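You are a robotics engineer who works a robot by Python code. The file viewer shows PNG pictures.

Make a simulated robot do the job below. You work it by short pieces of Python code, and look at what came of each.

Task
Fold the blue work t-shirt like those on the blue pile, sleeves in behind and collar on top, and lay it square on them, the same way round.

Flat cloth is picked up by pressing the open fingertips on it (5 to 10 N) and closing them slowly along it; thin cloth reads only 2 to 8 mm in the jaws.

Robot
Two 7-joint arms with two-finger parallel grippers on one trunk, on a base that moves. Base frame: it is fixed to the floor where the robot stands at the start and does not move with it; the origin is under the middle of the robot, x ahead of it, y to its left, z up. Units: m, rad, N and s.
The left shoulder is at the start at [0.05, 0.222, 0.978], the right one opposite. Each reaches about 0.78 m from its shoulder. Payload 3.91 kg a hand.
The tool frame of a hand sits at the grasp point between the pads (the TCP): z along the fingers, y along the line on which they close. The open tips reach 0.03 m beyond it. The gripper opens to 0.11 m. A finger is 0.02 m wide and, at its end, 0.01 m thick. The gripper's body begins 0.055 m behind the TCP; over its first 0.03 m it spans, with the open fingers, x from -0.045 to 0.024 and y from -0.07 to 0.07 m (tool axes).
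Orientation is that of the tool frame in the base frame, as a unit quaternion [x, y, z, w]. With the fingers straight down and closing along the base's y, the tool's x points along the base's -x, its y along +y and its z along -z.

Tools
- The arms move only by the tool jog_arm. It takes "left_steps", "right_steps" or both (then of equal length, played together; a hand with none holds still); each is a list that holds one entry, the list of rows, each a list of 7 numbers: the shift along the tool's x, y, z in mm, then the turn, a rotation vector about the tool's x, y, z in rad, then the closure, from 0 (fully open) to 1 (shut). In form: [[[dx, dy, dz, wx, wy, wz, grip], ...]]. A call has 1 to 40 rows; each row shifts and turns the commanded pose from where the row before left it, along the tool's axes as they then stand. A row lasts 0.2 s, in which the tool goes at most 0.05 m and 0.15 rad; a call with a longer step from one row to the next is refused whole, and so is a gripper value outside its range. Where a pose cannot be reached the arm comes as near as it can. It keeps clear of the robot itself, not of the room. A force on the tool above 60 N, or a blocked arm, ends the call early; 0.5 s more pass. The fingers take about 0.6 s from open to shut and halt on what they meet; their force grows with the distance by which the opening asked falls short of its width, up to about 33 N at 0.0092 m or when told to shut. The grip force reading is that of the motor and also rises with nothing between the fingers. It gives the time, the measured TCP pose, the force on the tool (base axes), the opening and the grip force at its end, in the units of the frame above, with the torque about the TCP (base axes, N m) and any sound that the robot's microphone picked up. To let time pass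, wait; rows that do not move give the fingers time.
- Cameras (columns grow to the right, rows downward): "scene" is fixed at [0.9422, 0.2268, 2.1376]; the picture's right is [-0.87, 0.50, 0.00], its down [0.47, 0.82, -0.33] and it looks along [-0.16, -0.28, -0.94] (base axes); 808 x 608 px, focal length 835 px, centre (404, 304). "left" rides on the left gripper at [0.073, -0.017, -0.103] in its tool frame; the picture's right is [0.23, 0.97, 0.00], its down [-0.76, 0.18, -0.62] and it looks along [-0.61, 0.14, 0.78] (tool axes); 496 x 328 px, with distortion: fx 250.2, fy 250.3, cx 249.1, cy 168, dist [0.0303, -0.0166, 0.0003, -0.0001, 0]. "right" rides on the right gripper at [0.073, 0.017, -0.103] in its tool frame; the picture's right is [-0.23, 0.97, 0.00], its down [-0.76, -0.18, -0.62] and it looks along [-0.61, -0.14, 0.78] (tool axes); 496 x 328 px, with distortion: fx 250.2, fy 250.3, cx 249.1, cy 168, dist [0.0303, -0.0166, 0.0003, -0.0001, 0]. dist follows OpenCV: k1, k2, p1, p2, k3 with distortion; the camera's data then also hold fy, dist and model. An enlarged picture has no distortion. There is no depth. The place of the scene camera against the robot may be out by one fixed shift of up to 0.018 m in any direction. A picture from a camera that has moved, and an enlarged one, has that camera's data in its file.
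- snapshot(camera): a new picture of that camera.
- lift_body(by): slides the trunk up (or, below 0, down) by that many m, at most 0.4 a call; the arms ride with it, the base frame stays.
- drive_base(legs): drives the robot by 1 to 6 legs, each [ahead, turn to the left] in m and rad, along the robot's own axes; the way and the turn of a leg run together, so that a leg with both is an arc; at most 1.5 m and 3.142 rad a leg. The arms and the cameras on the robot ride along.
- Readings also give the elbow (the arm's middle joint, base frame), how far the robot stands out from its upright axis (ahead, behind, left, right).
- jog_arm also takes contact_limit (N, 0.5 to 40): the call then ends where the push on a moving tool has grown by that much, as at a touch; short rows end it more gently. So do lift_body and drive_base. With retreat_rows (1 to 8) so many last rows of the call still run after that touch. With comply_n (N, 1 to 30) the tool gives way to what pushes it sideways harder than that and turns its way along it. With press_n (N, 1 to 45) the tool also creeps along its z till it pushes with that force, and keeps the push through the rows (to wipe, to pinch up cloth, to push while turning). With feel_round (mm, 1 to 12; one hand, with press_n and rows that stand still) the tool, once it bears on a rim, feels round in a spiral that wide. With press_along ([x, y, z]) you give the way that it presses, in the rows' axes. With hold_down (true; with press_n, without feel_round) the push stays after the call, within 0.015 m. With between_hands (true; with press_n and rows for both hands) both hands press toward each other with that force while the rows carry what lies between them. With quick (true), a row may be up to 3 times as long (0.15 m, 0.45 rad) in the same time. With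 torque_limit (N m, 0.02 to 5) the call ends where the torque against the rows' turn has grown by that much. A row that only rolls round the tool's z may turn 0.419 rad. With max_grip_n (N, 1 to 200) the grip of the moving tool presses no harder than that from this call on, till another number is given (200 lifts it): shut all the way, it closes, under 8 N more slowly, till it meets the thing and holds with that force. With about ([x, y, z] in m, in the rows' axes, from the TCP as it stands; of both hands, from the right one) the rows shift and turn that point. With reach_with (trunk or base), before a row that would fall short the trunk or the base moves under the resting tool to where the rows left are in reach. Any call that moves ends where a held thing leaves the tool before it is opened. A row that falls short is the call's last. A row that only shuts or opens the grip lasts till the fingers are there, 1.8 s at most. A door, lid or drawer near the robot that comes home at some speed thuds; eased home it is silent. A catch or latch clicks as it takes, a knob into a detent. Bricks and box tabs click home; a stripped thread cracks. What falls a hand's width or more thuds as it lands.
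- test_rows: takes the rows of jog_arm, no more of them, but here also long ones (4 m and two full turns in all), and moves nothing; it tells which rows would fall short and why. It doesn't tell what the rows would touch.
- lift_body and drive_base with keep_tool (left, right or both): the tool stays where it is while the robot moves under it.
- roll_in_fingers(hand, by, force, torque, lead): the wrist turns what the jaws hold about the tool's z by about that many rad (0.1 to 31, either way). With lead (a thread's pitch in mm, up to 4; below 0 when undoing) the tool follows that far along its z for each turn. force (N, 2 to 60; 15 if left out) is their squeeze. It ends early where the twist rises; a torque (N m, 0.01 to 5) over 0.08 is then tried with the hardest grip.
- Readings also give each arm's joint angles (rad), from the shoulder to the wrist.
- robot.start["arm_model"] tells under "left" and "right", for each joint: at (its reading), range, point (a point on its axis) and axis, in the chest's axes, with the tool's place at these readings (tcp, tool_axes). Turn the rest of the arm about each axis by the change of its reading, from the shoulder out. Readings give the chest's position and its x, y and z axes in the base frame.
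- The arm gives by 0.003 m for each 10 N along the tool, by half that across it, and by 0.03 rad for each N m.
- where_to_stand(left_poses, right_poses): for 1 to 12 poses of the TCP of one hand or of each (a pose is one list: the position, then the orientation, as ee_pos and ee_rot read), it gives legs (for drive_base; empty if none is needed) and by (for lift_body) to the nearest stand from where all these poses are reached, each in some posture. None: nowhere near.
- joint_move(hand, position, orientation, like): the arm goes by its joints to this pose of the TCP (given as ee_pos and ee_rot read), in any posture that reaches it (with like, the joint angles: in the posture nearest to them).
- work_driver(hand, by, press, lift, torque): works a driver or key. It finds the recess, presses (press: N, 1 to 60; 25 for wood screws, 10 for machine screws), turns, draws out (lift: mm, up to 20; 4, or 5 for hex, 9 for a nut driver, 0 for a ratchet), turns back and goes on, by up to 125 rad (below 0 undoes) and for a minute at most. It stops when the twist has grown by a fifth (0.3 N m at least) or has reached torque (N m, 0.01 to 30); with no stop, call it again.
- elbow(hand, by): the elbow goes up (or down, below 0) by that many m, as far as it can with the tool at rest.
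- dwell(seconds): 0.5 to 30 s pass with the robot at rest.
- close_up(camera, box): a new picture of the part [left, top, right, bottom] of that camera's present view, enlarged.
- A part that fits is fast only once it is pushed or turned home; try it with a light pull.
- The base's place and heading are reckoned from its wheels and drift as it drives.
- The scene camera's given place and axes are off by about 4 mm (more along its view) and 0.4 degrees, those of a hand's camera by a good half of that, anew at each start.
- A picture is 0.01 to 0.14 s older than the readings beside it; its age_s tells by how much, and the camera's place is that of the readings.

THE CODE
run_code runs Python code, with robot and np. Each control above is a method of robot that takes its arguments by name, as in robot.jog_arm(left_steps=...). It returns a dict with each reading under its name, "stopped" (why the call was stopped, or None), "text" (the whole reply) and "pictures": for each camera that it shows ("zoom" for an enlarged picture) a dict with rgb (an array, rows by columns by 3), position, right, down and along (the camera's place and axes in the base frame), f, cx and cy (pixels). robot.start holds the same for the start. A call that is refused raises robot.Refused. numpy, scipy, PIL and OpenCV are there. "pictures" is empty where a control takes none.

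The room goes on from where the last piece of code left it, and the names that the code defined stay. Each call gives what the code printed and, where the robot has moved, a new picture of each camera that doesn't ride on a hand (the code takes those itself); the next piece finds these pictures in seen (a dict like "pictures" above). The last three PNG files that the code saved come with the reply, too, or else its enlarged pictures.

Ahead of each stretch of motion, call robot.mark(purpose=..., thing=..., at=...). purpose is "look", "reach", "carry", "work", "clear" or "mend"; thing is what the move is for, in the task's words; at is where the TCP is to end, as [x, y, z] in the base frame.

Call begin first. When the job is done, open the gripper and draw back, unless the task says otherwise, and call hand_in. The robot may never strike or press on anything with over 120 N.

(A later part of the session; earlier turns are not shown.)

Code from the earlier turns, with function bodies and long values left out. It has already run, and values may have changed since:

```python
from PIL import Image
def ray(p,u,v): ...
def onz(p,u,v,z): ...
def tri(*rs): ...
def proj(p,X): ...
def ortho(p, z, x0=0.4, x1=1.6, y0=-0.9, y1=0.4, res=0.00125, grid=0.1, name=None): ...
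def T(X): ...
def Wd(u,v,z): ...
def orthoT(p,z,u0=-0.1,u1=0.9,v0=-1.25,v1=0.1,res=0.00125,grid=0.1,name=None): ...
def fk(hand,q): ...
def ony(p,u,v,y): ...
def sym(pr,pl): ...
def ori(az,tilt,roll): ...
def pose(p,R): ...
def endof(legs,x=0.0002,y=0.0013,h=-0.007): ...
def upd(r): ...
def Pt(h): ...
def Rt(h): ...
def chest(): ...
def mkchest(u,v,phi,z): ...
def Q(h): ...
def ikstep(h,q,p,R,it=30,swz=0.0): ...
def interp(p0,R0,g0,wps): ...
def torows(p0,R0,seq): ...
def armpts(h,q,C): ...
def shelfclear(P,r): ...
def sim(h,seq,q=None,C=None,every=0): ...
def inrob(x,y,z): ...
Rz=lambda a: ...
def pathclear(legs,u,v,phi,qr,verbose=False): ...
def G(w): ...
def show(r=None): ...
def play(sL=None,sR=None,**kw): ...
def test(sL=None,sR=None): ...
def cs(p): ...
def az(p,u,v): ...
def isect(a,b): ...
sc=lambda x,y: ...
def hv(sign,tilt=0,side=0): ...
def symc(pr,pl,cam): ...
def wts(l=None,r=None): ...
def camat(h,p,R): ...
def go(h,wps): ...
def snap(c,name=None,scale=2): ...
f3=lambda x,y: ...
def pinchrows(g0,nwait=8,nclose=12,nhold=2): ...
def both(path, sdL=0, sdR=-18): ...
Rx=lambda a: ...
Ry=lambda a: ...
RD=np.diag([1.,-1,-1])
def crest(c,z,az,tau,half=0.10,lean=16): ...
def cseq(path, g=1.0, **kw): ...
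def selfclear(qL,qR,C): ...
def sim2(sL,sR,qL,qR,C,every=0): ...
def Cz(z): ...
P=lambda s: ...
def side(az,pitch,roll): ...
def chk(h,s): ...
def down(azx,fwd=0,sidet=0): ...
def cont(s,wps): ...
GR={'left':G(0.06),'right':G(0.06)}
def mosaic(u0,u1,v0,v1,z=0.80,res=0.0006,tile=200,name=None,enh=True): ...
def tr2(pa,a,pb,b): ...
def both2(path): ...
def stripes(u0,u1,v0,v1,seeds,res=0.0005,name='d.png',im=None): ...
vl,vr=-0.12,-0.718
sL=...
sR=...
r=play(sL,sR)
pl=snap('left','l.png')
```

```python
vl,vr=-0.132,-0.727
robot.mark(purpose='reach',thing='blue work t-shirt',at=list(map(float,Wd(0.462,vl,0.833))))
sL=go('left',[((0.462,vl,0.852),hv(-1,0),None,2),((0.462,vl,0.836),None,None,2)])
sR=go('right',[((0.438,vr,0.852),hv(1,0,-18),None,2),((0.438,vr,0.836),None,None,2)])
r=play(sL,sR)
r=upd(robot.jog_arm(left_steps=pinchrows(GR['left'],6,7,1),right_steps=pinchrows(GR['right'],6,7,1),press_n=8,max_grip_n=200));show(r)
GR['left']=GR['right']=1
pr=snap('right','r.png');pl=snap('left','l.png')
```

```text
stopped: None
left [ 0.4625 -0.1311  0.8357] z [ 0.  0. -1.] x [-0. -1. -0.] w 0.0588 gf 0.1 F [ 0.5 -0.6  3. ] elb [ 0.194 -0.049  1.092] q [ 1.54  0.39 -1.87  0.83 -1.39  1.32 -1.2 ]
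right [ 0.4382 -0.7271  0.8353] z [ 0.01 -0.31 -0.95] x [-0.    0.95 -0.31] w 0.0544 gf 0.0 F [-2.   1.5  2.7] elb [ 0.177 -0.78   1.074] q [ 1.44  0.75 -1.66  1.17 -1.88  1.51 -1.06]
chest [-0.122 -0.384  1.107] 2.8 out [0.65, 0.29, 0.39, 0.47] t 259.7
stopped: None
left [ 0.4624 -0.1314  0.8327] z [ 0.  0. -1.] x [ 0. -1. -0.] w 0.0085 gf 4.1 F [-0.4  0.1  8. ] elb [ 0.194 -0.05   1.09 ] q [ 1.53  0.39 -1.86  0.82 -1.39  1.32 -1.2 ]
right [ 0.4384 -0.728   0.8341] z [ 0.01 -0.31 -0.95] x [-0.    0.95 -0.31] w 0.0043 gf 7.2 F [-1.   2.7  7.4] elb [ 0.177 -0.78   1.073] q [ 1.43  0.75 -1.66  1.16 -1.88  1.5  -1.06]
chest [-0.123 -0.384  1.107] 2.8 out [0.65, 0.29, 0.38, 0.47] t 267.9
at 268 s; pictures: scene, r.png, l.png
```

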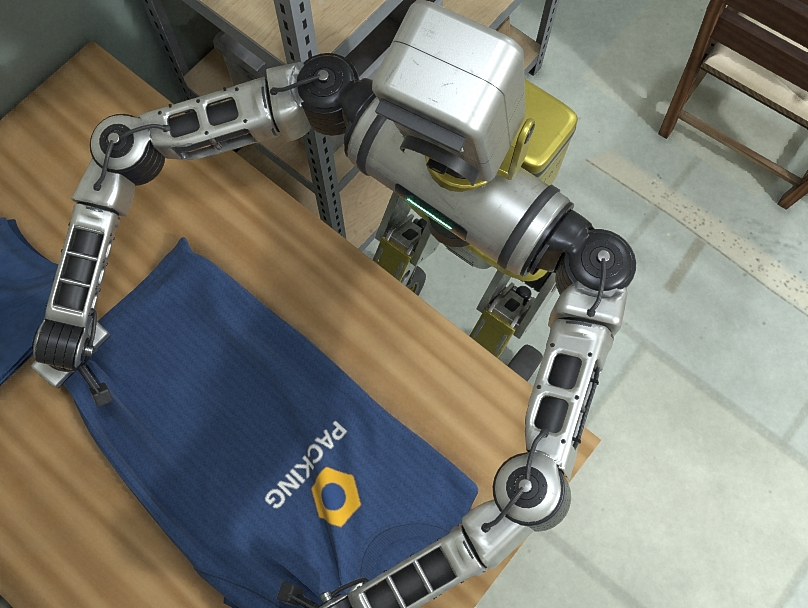

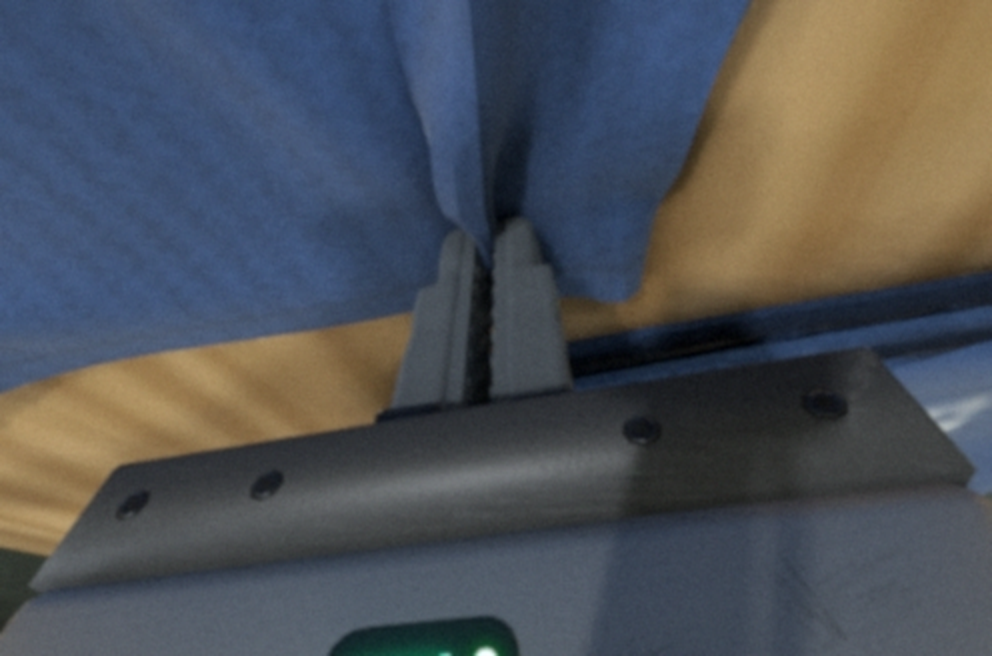

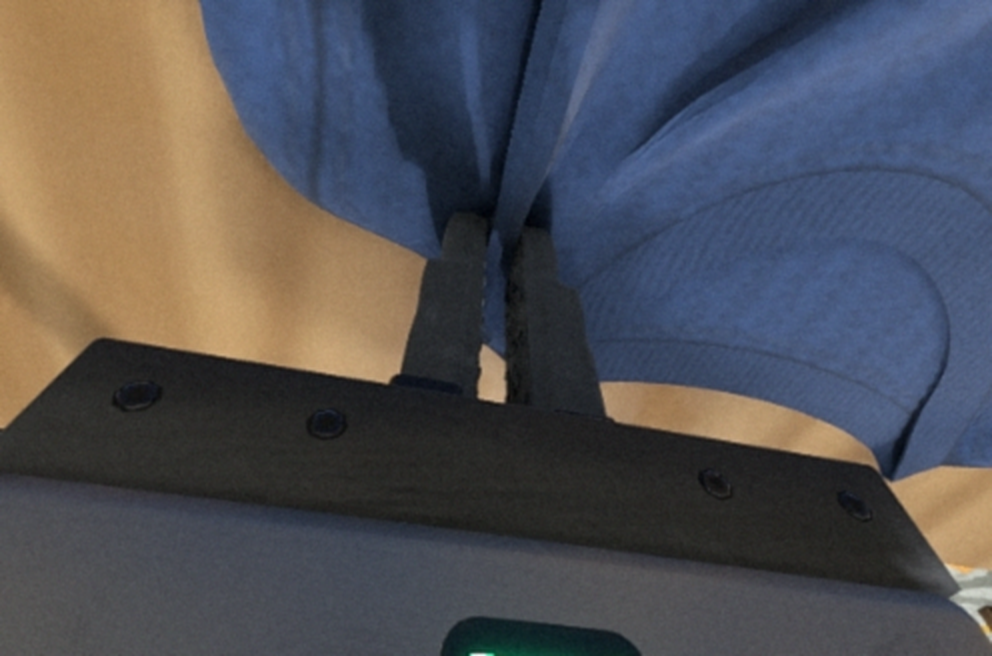

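```python
robot.mark(purpose='work',thing='blue work t-shirt',at=list(map(float,Wd(0.462,vl,0.838))))
sL=go('left',[(Pt('left')+[0,0,0.003],None,None,3)]);sR=go('right',[(Pt('right')+[0,0,0.003],None,None,3)])
r=play(sL,sR,max_grip_n=28)
z1=robot.close_up(camera='left',box=[150,30,350,190])['pictures']['zoom'];Image.fromarray((z1['rgb']*1.8).clip(0,255).astype(np.uint8)).resize((992,656),Image.LANCZOS).save('z1.png')
z2=robot.close_up(camera='right',box=[150,30,350,190])['pictures']['zoom'];Image.fromarray((z2['rgb']*1.8).clip(0,255).astype(np.uint8)).resize((992,656),Image.LANCZOS).save('z2.png')
```

```text
stopped: None
left [ 0.4627 -0.1319  0.8331] z [-0.  0. -1.] x [ 0. -1. -0.] w 0.0037 gf 33.6 F [ 0.3 -0.3  2.6] elb [ 0.194 -0.051  1.09 ] q [ 1.53  0.39 -1.86  0.82 -1.39  1.32 -1.2 ]
right [ 0.4383 -0.7284  0.8343] z [ 0.   -0.31 -0.95] x [-0.    0.95 -0.31] w 0.0034 gf 32.9 F [-0.2  2.5  4.3] elb [ 0.178 -0.779  1.074] q [ 1.43  0.75 -1.66  1.16 -1.87  1.51 -1.07]
chest [-0.122 -0.384  1.107] 2.8 out [0.65, 0.29, 0.38, 0.47] t 268.9
at 269 s; pictures: scene, z1.png, z2.png
```

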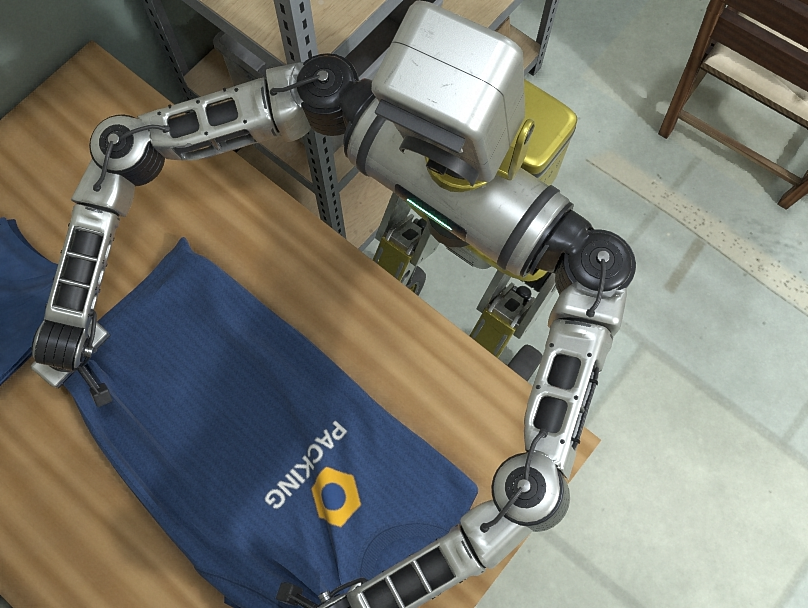

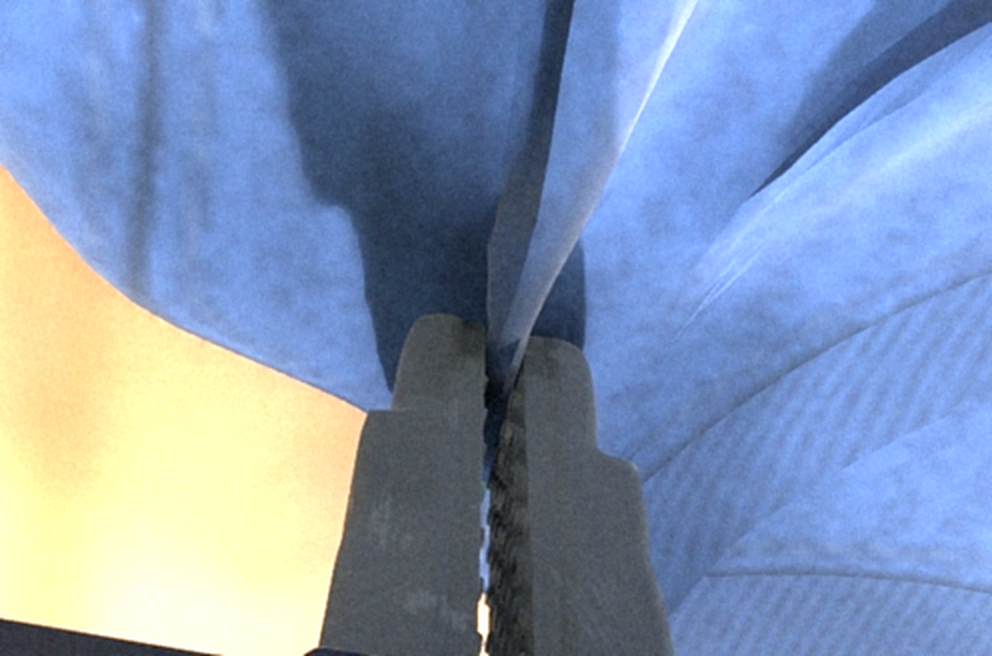

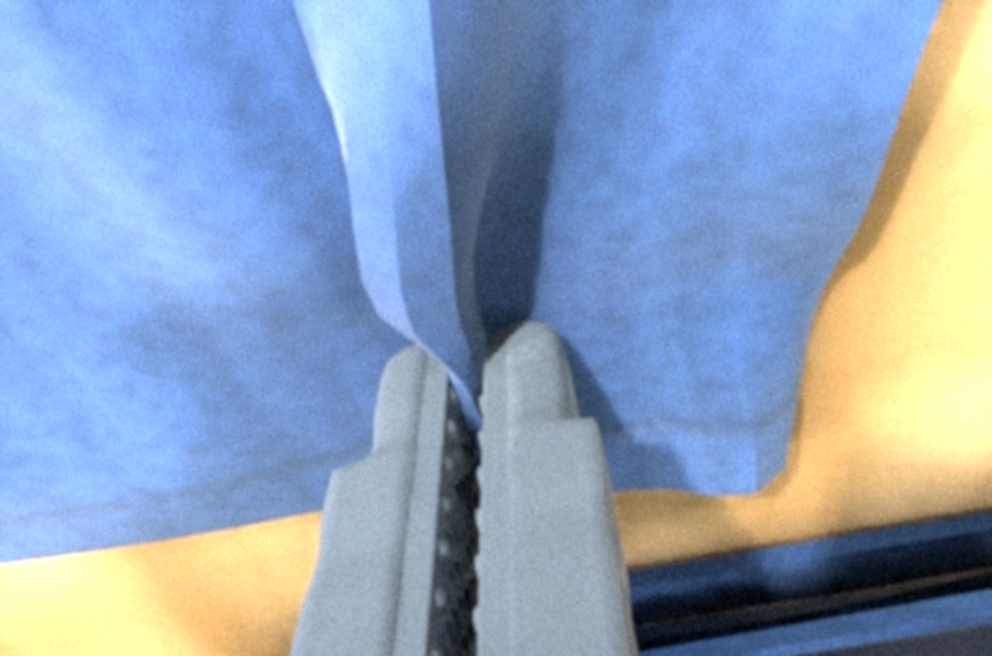

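```python
vl,vr=-0.131,-0.728
sL=go('left',[((0.42,vl,0.895),hv(-1,0),None,3),((0.345,vl,0.968),None,None,3),((0.24,vl,1.055),None,None,4),((0.21,vl,1.09),None,None,2),((0.21,vl,1.09),None,None,1)])
sR=go('right',[((0.40,vr,0.89),hv(1,0,-18),None,3),((0.333,vr,0.958),None,None,3),((0.24,vr,1.035),None,None,4),((0.212,vr,1.064),None,None,2),((0.212,vr,1.064),None,None,1)])
print(chk('left',sL),chk('right',sR));qa,qb=sim2(sL,sR,Q('left'),Q('right'),chest(),0);test(sL,sR)
sL2=cont(sL,[((0.218,vl,1.064),None,None,2),((0.258,vl,1.036),None,None,2),((0.388,vl,0.895),hv(-1,-5),None,7),((0.426,vl,0.855),hv(-1,-10),None,2),((0.448,vl,0.844),hv(-1,-9),None,2)])
sR2=cont(sR,[((0.222,vr,1.042),None,None,2),((0.258,vr,1.016),None,None,2),((0.378,vr,0.888),hv(1,-5,-18),None,7),((0.412,vr,0.853),hv(1,-10,-18),None,2),((0.434,vr,0.844),hv(1,-9,-18),None,2)])
sim2(sL2,sR2,qa,qb,chest(),0);test(sL+sL2,sR+sR2)
```

```text
(np.float64(34.9), np.float64(0.002), 13) (np.float64(31.8), np.float64(0.001), 13)
L [0.    0.    0.431 0.194] R [0.    0.    0.036 0.183] arm-arm, arm-body [0.334 0.148]
test: every row is in reach
L [0.    0.    0.431 0.182] R [0.    0.    0.037 0.172] arm-arm, arm-body [0.334 0.152]
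test: every row is in reach
at 269 s; pictures: scene
```

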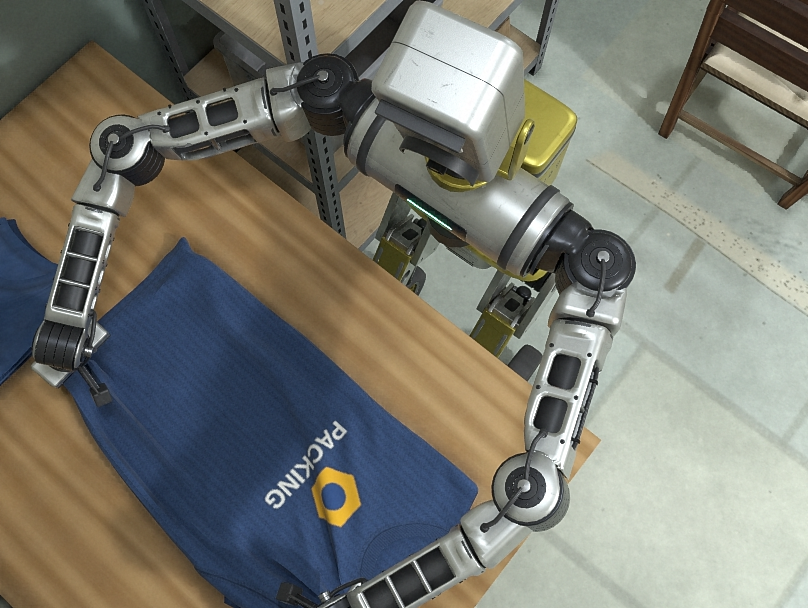

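```python
robot.mark(purpose='work',thing='blue work t-shirt',at=list(map(float,Wd(0.21,vl,1.09))))
r=play(sL,sR)
z=cs(robot.close_up(camera='scene',box=[80,200,580,576])['pictures']['zoom']);Image.fromarray((z['rgb']*1.5).clip(0,255).astype(np.uint8)).resize((1212,912),Image.LANCZOS).save('z.png')
pr=snap('right','r.png');pl=snap('left','l.png')
```

```text
stopped: None
left [ 0.2103 -0.1293  1.0884] z [ 0.  0. -1.] x [ 0. -1. -0.] w 0.0037 gf 32.8 F [ 0.3  0.6 -0.7] elb [0.042 0.093 1.204] q [ 2.21  1.04 -1.7   2.04 -1.09  1.8  -0.58]
right [ 0.2115 -0.728   1.0625] z [-0.   -0.3  -0.95] x [ 0.    0.95 -0.3 ] w 0.0034 gf 32.7 F [-1.4  1.8  1.3] elb [ 0.024 -0.88   1.179] q [ 2.45  1.28 -2.03  2.15 -1.37  2.01 -0.73]
chest [-0.122 -0.384  1.106] 2.8 out [0.4, 0.29, 0.53, 0.57] t 272.1
at 273 s; pictures: scene, z.png, r.png, l.png
```

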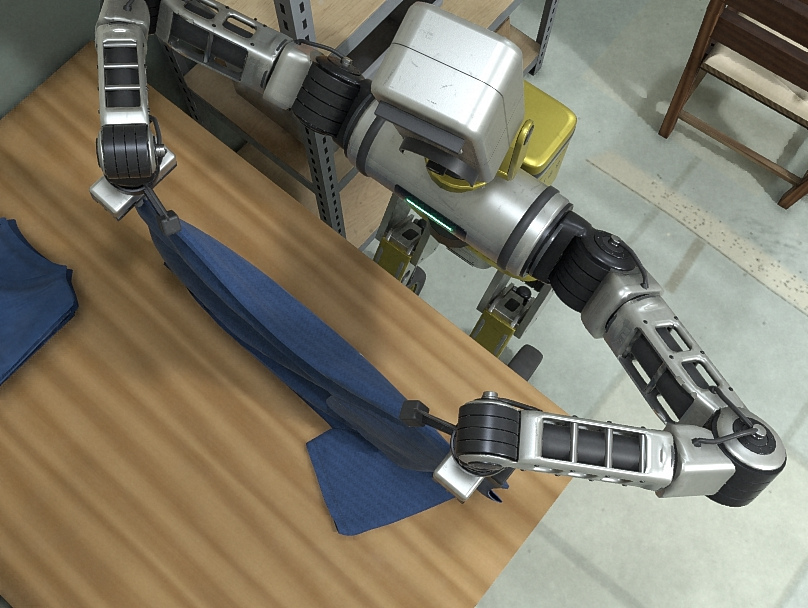

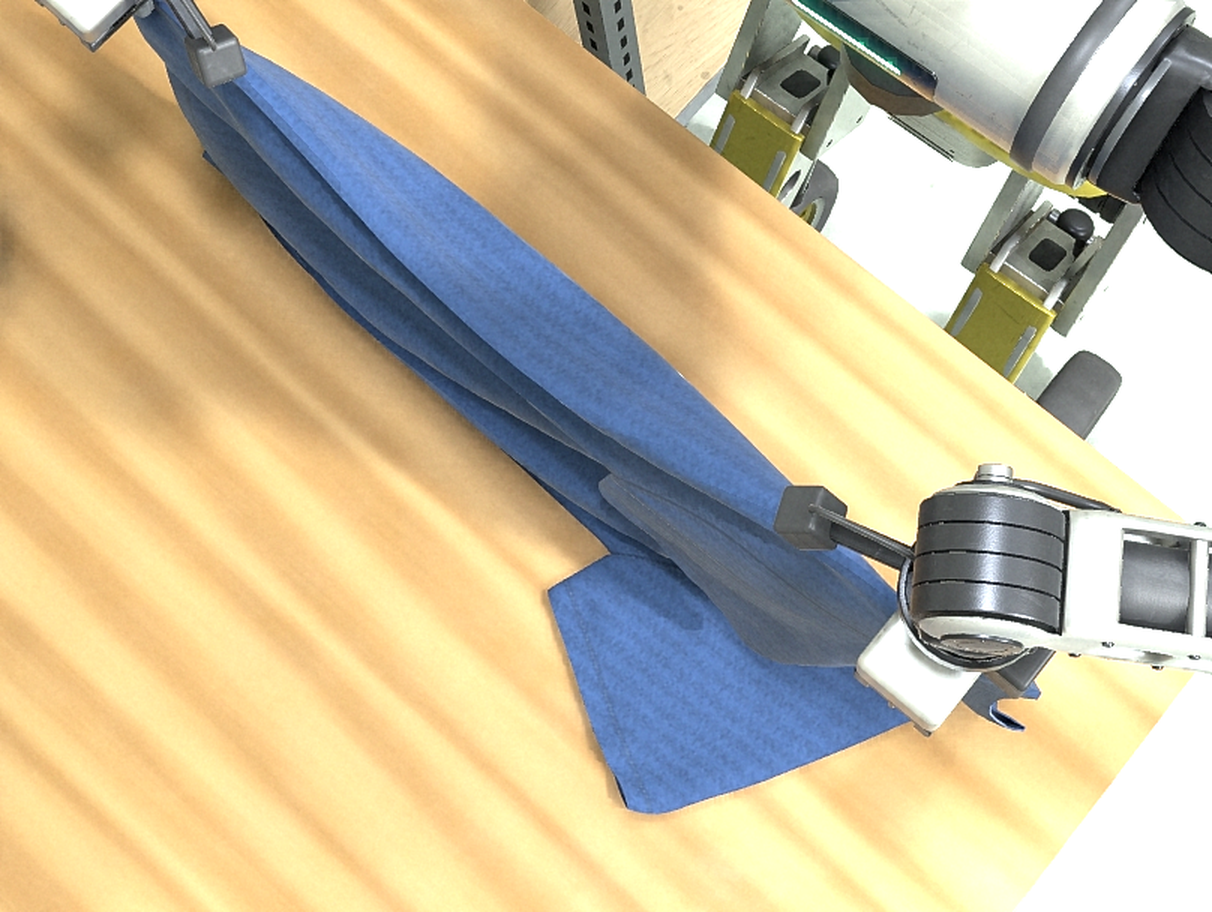

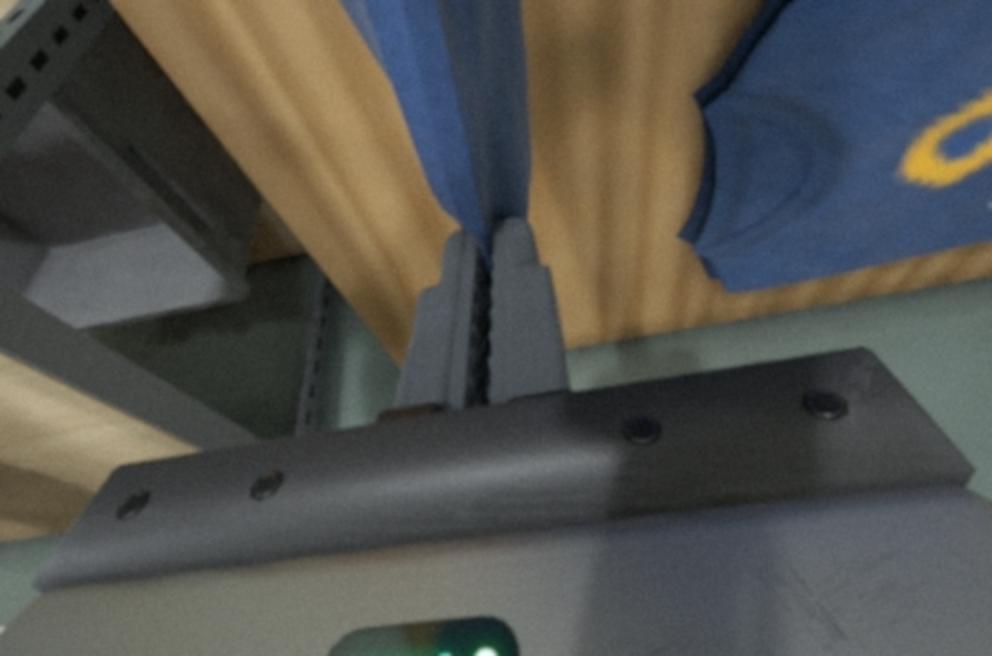

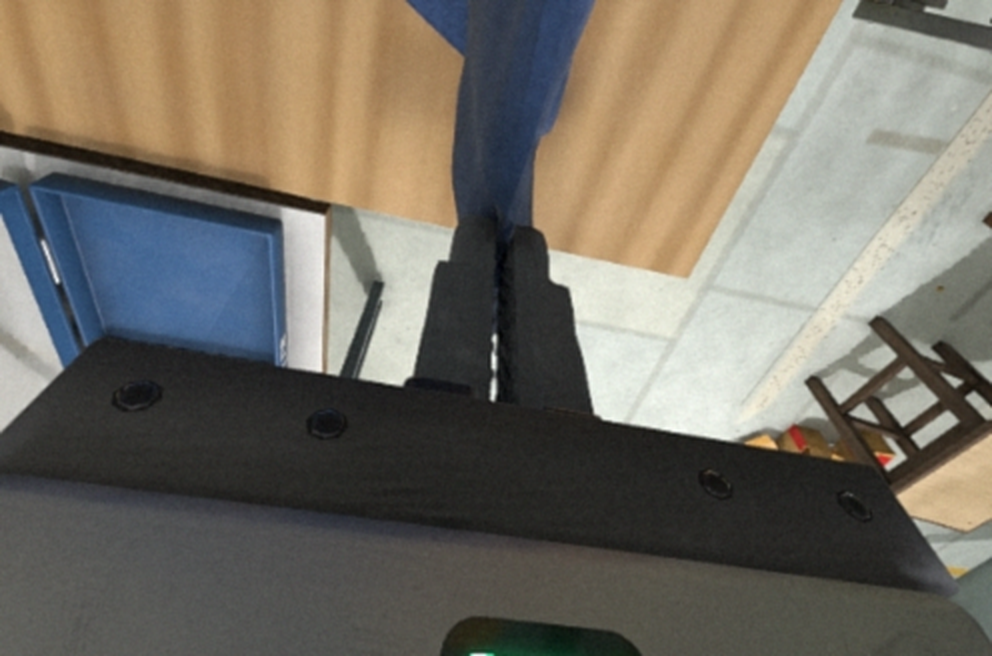

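```python
im=mosaic(0.10,0.5,-0.82,-0.04,name='m0.png',enh=False)
sL2=go('left',[((0.218,vl,1.064),hv(-1,0),None,2),((0.258,vl,1.036),None,None,2),((0.388,vl,0.895),hv(-1,-5),None,7),((0.426,vl,0.855),hv(-1,-10),None,2),((0.448,vl,0.844),hv(-1,-9),None,2)])
sR2=go('right',[((0.222,vr,1.042),hv(1,0,-18),None,2),((0.258,vr,1.016),None,None,2),((0.378,vr,0.888),hv(1,-5,-18),None,7),((0.412,vr,0.853),hv(1,-10,-18),None,2),((0.434,vr,0.844),hv(1,-9,-18),None,2)])
sim2(sL2,sR2,Q('left'),Q('right'),chest(),0)
robot.mark(purpose='work',thing='blue work t-shirt',at=list(map(float,Wd(0.448,vl,0.844))))
r=play(sL2,sR2)
pl=snap('left','l.png')
im=mosaic(0.10,0.56,-0.82,-0.04,name='m.png')
```

```text
L [0.    0.    0.431 0.182] R [0.    0.    0.038 0.172] arm-arm, arm-body [0.334 0.152]
stopped: None
left [ 0.4482 -0.1325  0.8444] z [-0.16 -0.   -0.99] x [-0. -1.  0.] w 0.0037 gf 32.7 F [ 0.8 -1.3  2.3] elb [ 0.202 -0.071  1.089] q [ 1.53  0.32 -1.85  0.67 -1.32  1.51 -1.3 ]
right [ 0.4351 -0.7276  0.8452] z [-0.14 -0.31 -0.94] x [-0.05  0.95 -0.31] w 0.0034 gf 33.2 F [-0.6  2.2  0.2] elb [ 0.201 -0.744  1.119] q [ 1.66  0.6  -2.11  0.99 -1.47  1.47 -1.19]
chest [-0.122 -0.384  1.106] 2.8 out [0.66, 0.29, 0.36, 0.45] t 276.9
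at 277 s; pictures: scene, m0.png, l.png, m.png
```

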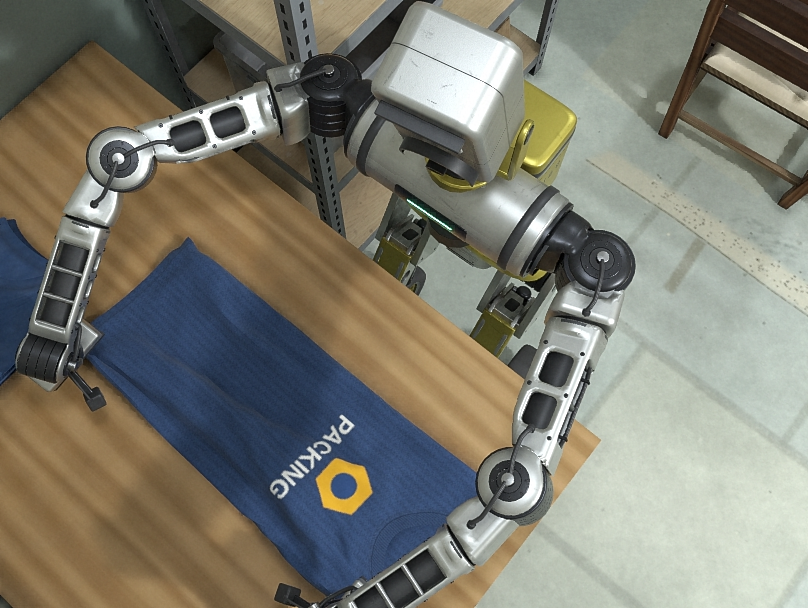

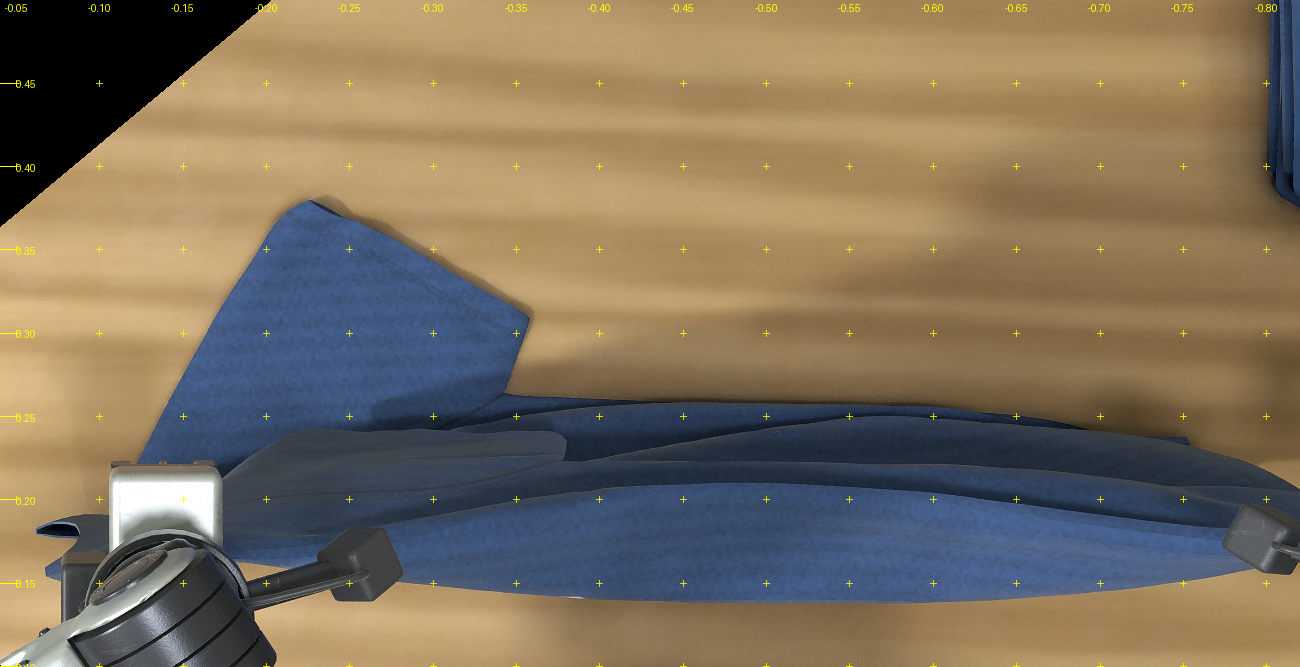

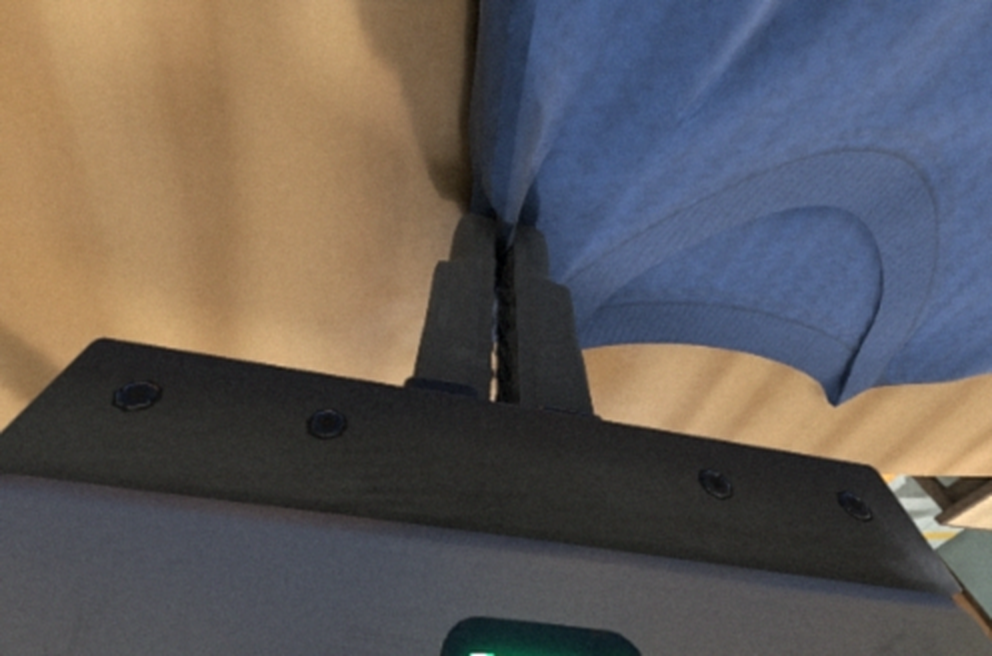

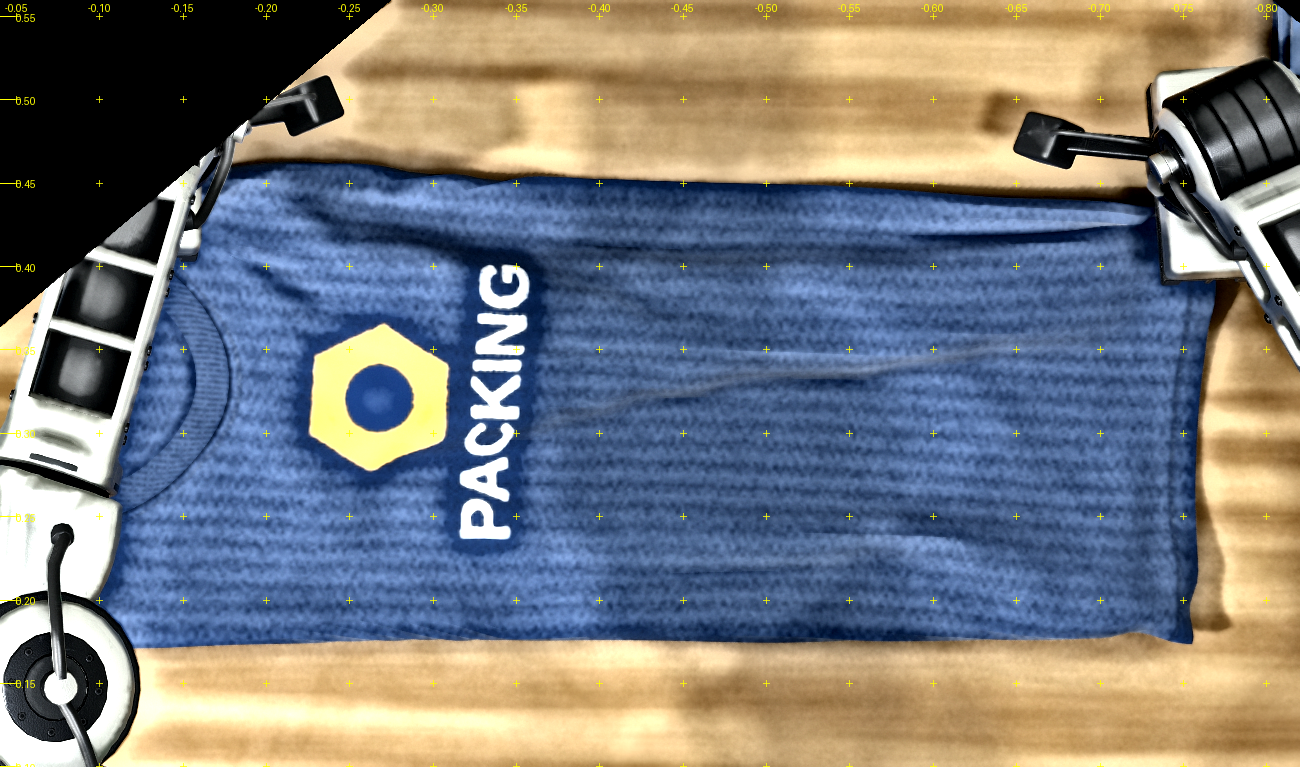

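```python
def cpose(tip,az,tau,lean,dep=0.028):
    R=Rz(az+90)@Rx(-tau)@Ry(-lean)@RD
    return np.array(tip,float)-dep*R[:,2],R
def hpath(path,half,leanL,leanR,g=1.0):
    # rows: (u,v,ztip,az,tauL,tauR,n)
    sL=[];sR=[]
    for a,b in zip(path[:-1],path[1:]):
        for i in range(1,int(b[6])+1):
            x=np.array(a[:6])+(np.array(b[:6])-np.array(a[:6]))*i/b[6]
            n=np.array([-np.sin(np.radians(x[3])),np.cos(np.radians(x[3])),0])
            sL.append((*cpose(x[:3]+half*n,x[3],x[4],leanL),g));sR.append((*cpose(x[:3]-half*n,x[3],x[5],leanR),g))
    return sL,sR
uc,half,vc=0.322,0.115,-0.441
C=chest()
def approach(leanL,leanR,tL=0,tR=0):
    pL,RL=cpose((uc+half,vc,0.86),-90,tL,leanL);pR,RR_=cpose((uc-half,vc,0.86),-90,tR,leanR)
    a=go('left',[((0.46,vl,0.89),None,None,3),(pL,RL,None,13)]);b=go('right',[((0.445,vr,0.89),None,None,3),(pR,RR_,None,13)])
    return a,b
import itertools
for leanL,leanR in ((16,0),(16,8),(22,8),(22,16)):
  a,b=approach(leanL,leanR);print('leans',leanL,leanR,end=' ');qa,qb=sim2(a,b,Q('left'),Q('right'),C,0)
  for vt,tL,tR in ((-0.14,0,0),(-0.14,10,-25),(-0.14,0,-40),(-0.2,10,-25)):
    path=[(uc,vc,0.86,-90,0,0,0),(uc,vc,0.807,-90,0,0,2),(uc,(vc+vt)/2,0.97,-90,tL/2,tR/2,6),(uc,vt,1.105,-90,tL,tR,6),(uc,vt-0.1,1.06,-90,tL,tR*.8,4),(uc,vt-0.37,0.82,-90,10,-10,10)]
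    s1,s2=hpath(path,half,leanL,leanR);print('   ',vt,tL,tR,end=' ');sim2(s1,s2,qa,qb,C,0)
```

```text
leans 16 0 L [0.    0.    0.431 0.197] R [0.    0.    0.065 0.189] arm-arm, arm-body [0.026 0.122]
    -0.14 0 0 L [0.    0.    0.431 0.167] R [0.037 0.117 0.065 0.175] arm-arm, arm-body [-0.003  0.035]
    -0.14 10 -25 L [0.    0.    0.431 0.167] R [0.    0.    0.065 0.175] arm-arm, arm-body [0.031 0.084]
    -0.14 0 -40 L [0.    0.    0.431 0.167] R [0.    0.    0.065 0.175] arm-arm, arm-body [0.031 0.111]
    -0.2 10 -25 L [0.036 0.053 0.431 0.167] R [0.    0.    0.057 0.175] arm-arm, arm-body [0.031 0.103]
leans 16 8 L [0.    0.    0.431 0.197] R [0.    0.001 0.065 0.189] arm-arm, arm-body [0.039 0.104]
    -0.14 0 0 L [0.    0.    0.431 0.167] R [0.037 0.104 0.065 0.173] arm-arm, arm-body [-0.    0.05]
    -0.14 10 -25 L [0.    0.    0.431 0.167] R [0.    0.    0.065 0.173] arm-arm, arm-body [0.04  0.083]
    -0.14 0 -40 L [0.    0.    0.431 0.167] R [0.    0.    0.065 0.173] arm-arm, arm-body [0.04  0.086]
    -0.2 10 -25 L [0.036 0.053 0.431 0.167] R [0.    0.    0.055 0.173] arm-arm, arm-body [0.04  0.085]
leans 22 8 L [0.    0.    0.431 0.197] R [0.    0.001 0.065 0.189] arm-arm, arm-body [0.023 0.104]
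    -0.14 0 0 L [0.    0.    0.431 0.159] R [0.037 0.104 0.065 0.173] arm-arm, arm-body [-0.006  0.05 ]
    -0.14 10 -25 L [0.    0.    0.431 0.159] R [0.    0.    0.065 0.173] arm-arm, arm-body [0.025 0.083]
    -0.14 0 -40 L [0.    0.    0.431 0.159] R [0.    0.    0.065 0.173] arm-arm, arm-body [0.025 0.086]
    -0.2 10 -25 L [0.017 0.032 0.431 0.159] R [0.    0.    0.055 0.173] arm-arm, arm-body [0.025 0.085]
leans 22 16 L [0.    0.    0.431 0.197] R [0.    0.001 0.065 0.189] arm-arm, arm-body [0.036 0.086]
    -0.14 0 0 L [0.    0.    0.431 0.159] R [0.036 0.099 0.065 0.167] arm-arm, arm-body [0.001 0.044]
    -0.14 10 -25 L [0.    0.    0.431 0.159] R [0.    0.    0.065 0.167] arm-arm, arm-body [0.037 0.057]
    -0.14 0 -40 L [0.    0.    0.431 0.159] R [0.    0.    0.065 0.167] arm-arm, arm-body [0.037 0.056]
    -0.2 10 -25 L [0.017 0.032 0.431 0.159] R [0.009 0.017 0.051 0.167] arm-arm, arm-body [0.037 0.055]
at 277 s; pictures: none, as the robot has not moved
```

```python
leanL,leanR=16,8
pL,RL=cpose((uc+half,vc,0.865),-90,0,leanL);pR,RR_=cpose((uc-half,vc,0.865),-90,0,leanR)
sL=go('left',[((0.459,vl,0.843),hv(-1,-8),None,2),((0.461,vl,0.846),None,G(0.04),2),((0.466,vl,0.865),None,G(0.055),1),((0.462,vl-0.01,0.90),None,G(0.07),2),(pL+[0,0.015,0.01],RL,G(0.085),13)])
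sR=go('right',[((0.446,vr,0.844),hv(1,-8,-18),None,2),((0.448,vr,0.847),None,G(0.04),2),((0.453,vr,0.866),None,G(0.055),1),((0.446,vr+0.01,0.90),None,G(0.07),2),(pR+[0,-0.015,0.01],RR_,G(0.085),13)])
print(chk('left',sL),chk('right',sR));sim2(sL,sR,Q('left'),Q('right'),chest(),0);test(sL,sR)
```

```text
(np.float64(22.1), np.float64(0.124), 20) (np.float64(27.5), np.float64(0.127), 20)
L [0.    0.    0.431 0.181] R [0.    0.001 0.065 0.173] arm-arm, arm-body [0.051 0.1  ]
test: every row is in reach
at 277 s; pictures: scene
```

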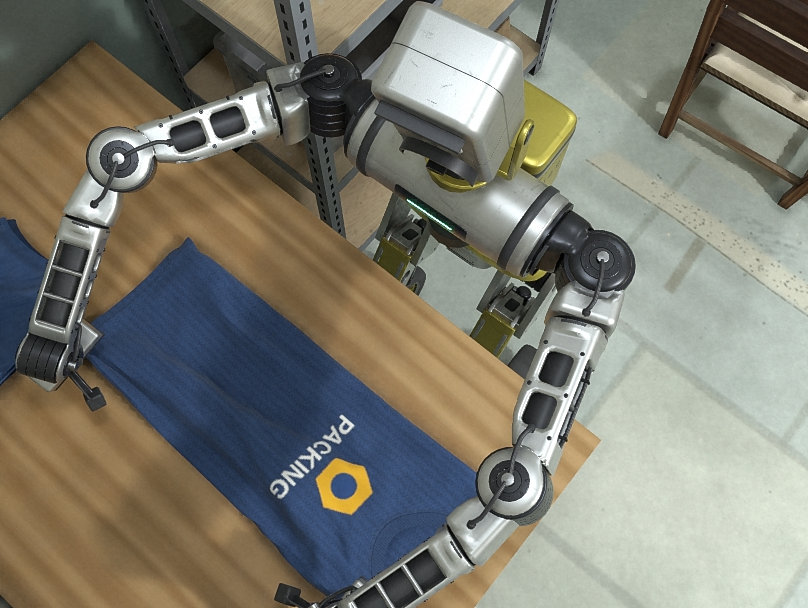

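```python
robot.mark(purpose='reach',thing='blue work t-shirt',at=list(map(float,Wd(*pR))))
r=play(sL,sR,max_grip_n=200);GR['left']=GR['right']=G(0.085)
pl=snap('left','l.png');pr=snap('right','r.png')
im=mosaic(0.10,0.56,-0.82,-0.04,name='m.png')
```

```text
stopped: None
left [ 0.4286 -0.4263  0.9013] z [ 0.28 -0.   -0.96] x [0.96 0.   0.28] w 0.0838 gf 0.0 F [0.4 0.9 1.3] elb [ 0.21  -0.199  1.149] q [ 1.74 -0.12 -1.97  1.02 -1.45  1.17  1.09]
right [ 0.2038 -0.4556  0.9024] z [ 0.14  0.   -0.99] x [ 0.99 -0.    0.14] w 0.0855 gf 0.1 F [-2.2 -0.9  1. ] elb [ 0.196 -0.722  1.202] q [ 1.97  0.52 -2.02  2.28 -1.61  1.18  1.78]
chest [-0.122 -0.384  1.107] 2.8 out [0.61, 0.29, 0.29, 0.42] t 282.0
at 282 s; pictures: scene, l.png, r.png, m.png
```

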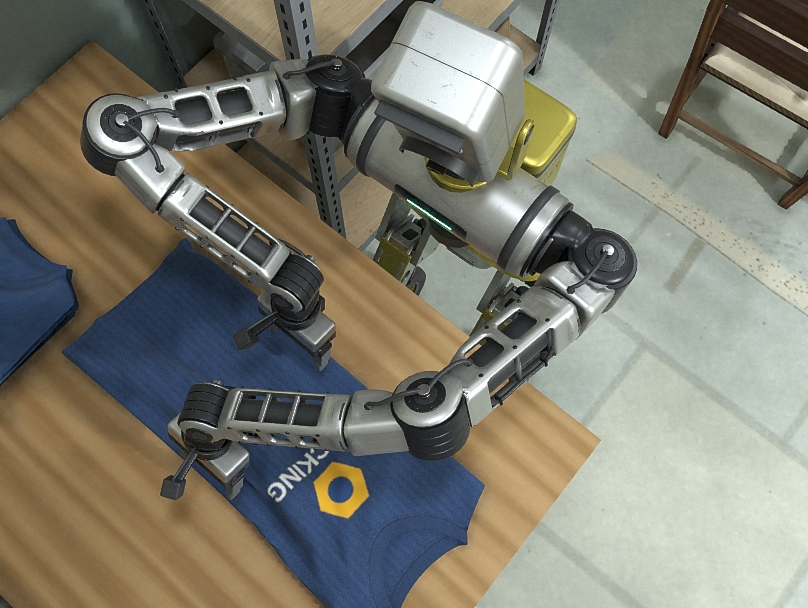

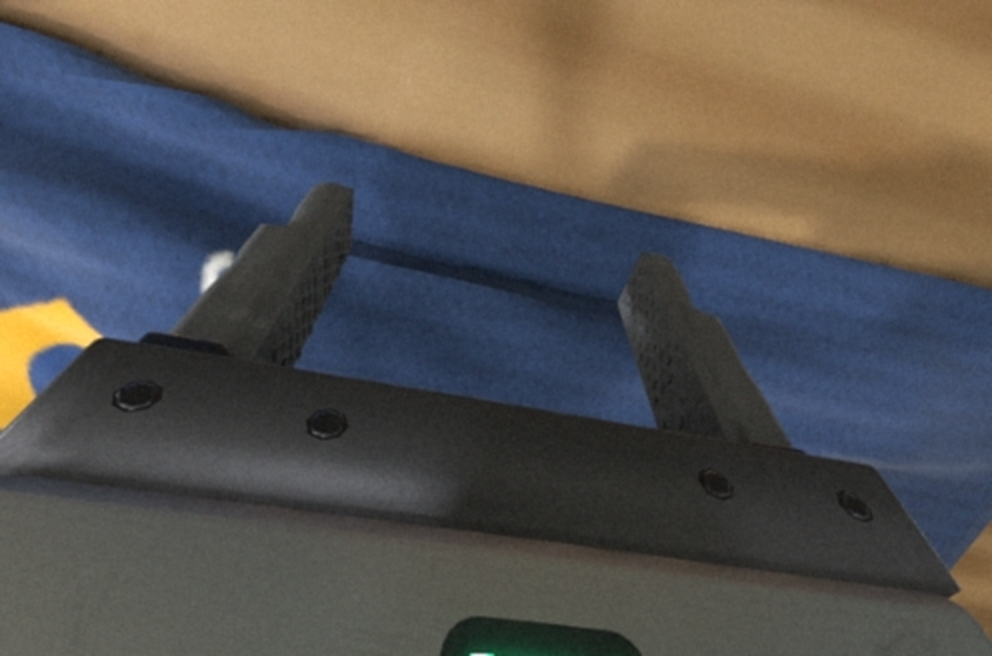

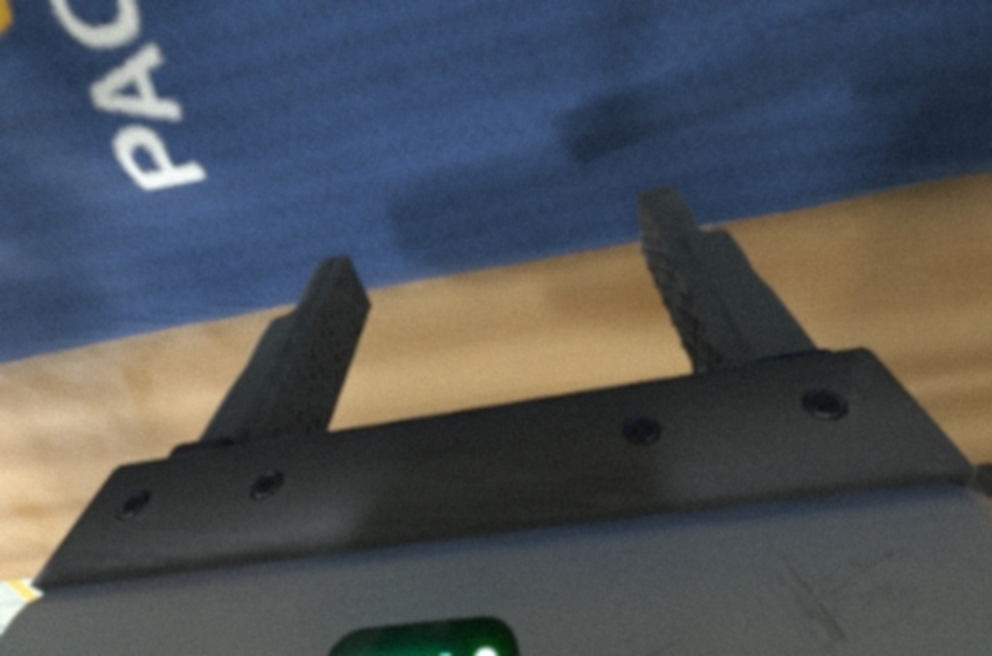

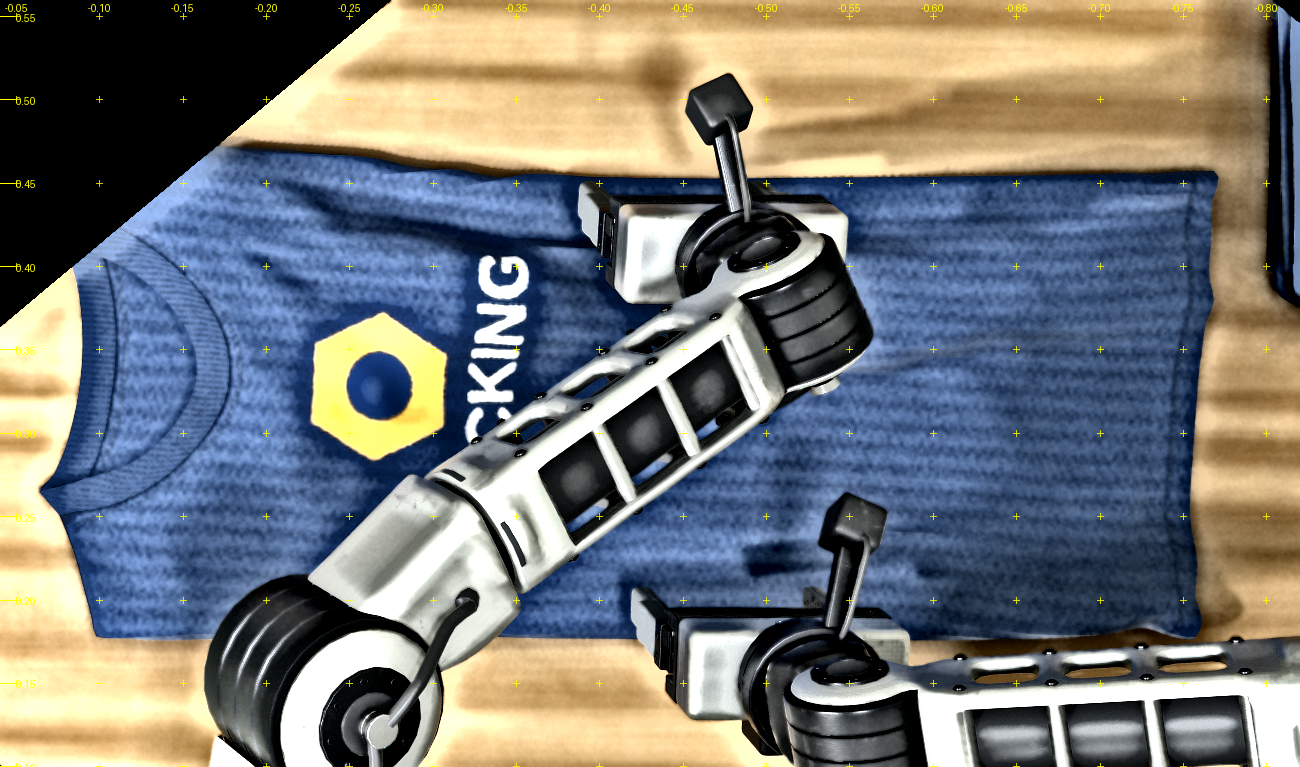

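```python
pL,RL=cpose((0.435,-0.443,0.814),-90,0,leanL);pR,RR_=cpose((0.205,-0.439,0.812),-90,0,leanR)
sL=go('left',[(pL+[0,0.002,0.022],RL,G(0.085),2),(pL,RL,None,2)]);sR=go('right',[(pR+[0,-0.002,0.022],RR_,G(0.085),2),(pR,RR_,None,2)])
print(chk('left',sL),chk('right',sR));sim2(sL,sR,Q('left'),Q('right'),chest(),0)
robot.mark(purpose='reach',thing='blue work t-shirt',at=list(map(float,Wd(*pR))))
r=play(sL,sR)
g0=float(G(0.085))
r=upd(robot.jog_arm(left_steps=[[[0,0,0,0,0,0,g0]]*7],right_steps=[[[0,0,0,0,0,0,g0]]*7],press_n=10));show(r)
pl=snap('left','l.png');pr=snap('right','r.png')
```

```text
(np.float64(20.6), np.float64(0.002), 4) (np.float64(21.6), np.float64(0.002), 4)
L [0.    0.    0.431 0.174] R [0.    0.    0.065 0.178] arm-arm, arm-body [0.041 0.106]
stopped: None
left [ 0.4273 -0.4424  0.8415] z [ 0.27  0.01 -0.96] x [0.96 0.   0.27] w 0.0838 gf 0.1 F [ 1.  -1.4  1.9] elb [ 0.208 -0.225  1.11 ] q [ 1.61 -0.21 -2.02  0.89 -1.5   1.11  1.09]
right [ 0.2012 -0.4399  0.8399] z [ 0.14  0.   -0.99] x [ 0.99 -0.    0.14] w 0.0855 gf 0.0 F [ 0.4  1.7 -0.1] elb [ 0.218 -0.693  1.162] q [ 1.81  0.41 -2.1   2.22 -1.81  1.13  1.89]
chest [-0.122 -0.384  1.107] 2.8 out [0.61, 0.29, 0.29, 0.39] t 283.3
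stopped: None
left [ 0.43   -0.4431  0.834 ] z [ 0.28  0.   -0.96] x [ 0.96 -0.    0.28] w 0.0836 gf 0.1 F [-2.7  1.1  9.6] elb [ 0.207 -0.228  1.103] q [ 1.59 -0.22 -2.02  0.86 -1.5   1.1   1.07]
right [ 0.2027 -0.4393  0.8346] z [ 0.14 -0.   -0.99] x [ 0.99 -0.    0.14] w 0.0853 gf 0.0 F [-1.3 -0.8  9.3] elb [ 0.219 -0.69   1.158] q [ 1.79  0.4  -2.11  2.2  -1.82  1.13  1.88]
chest [-0.123 -0.384  1.107] 2.8 out [0.61, 0.29, 0.29, 0.39] t 285.1
at 285 s; pictures: scene, l.png, r.png
```

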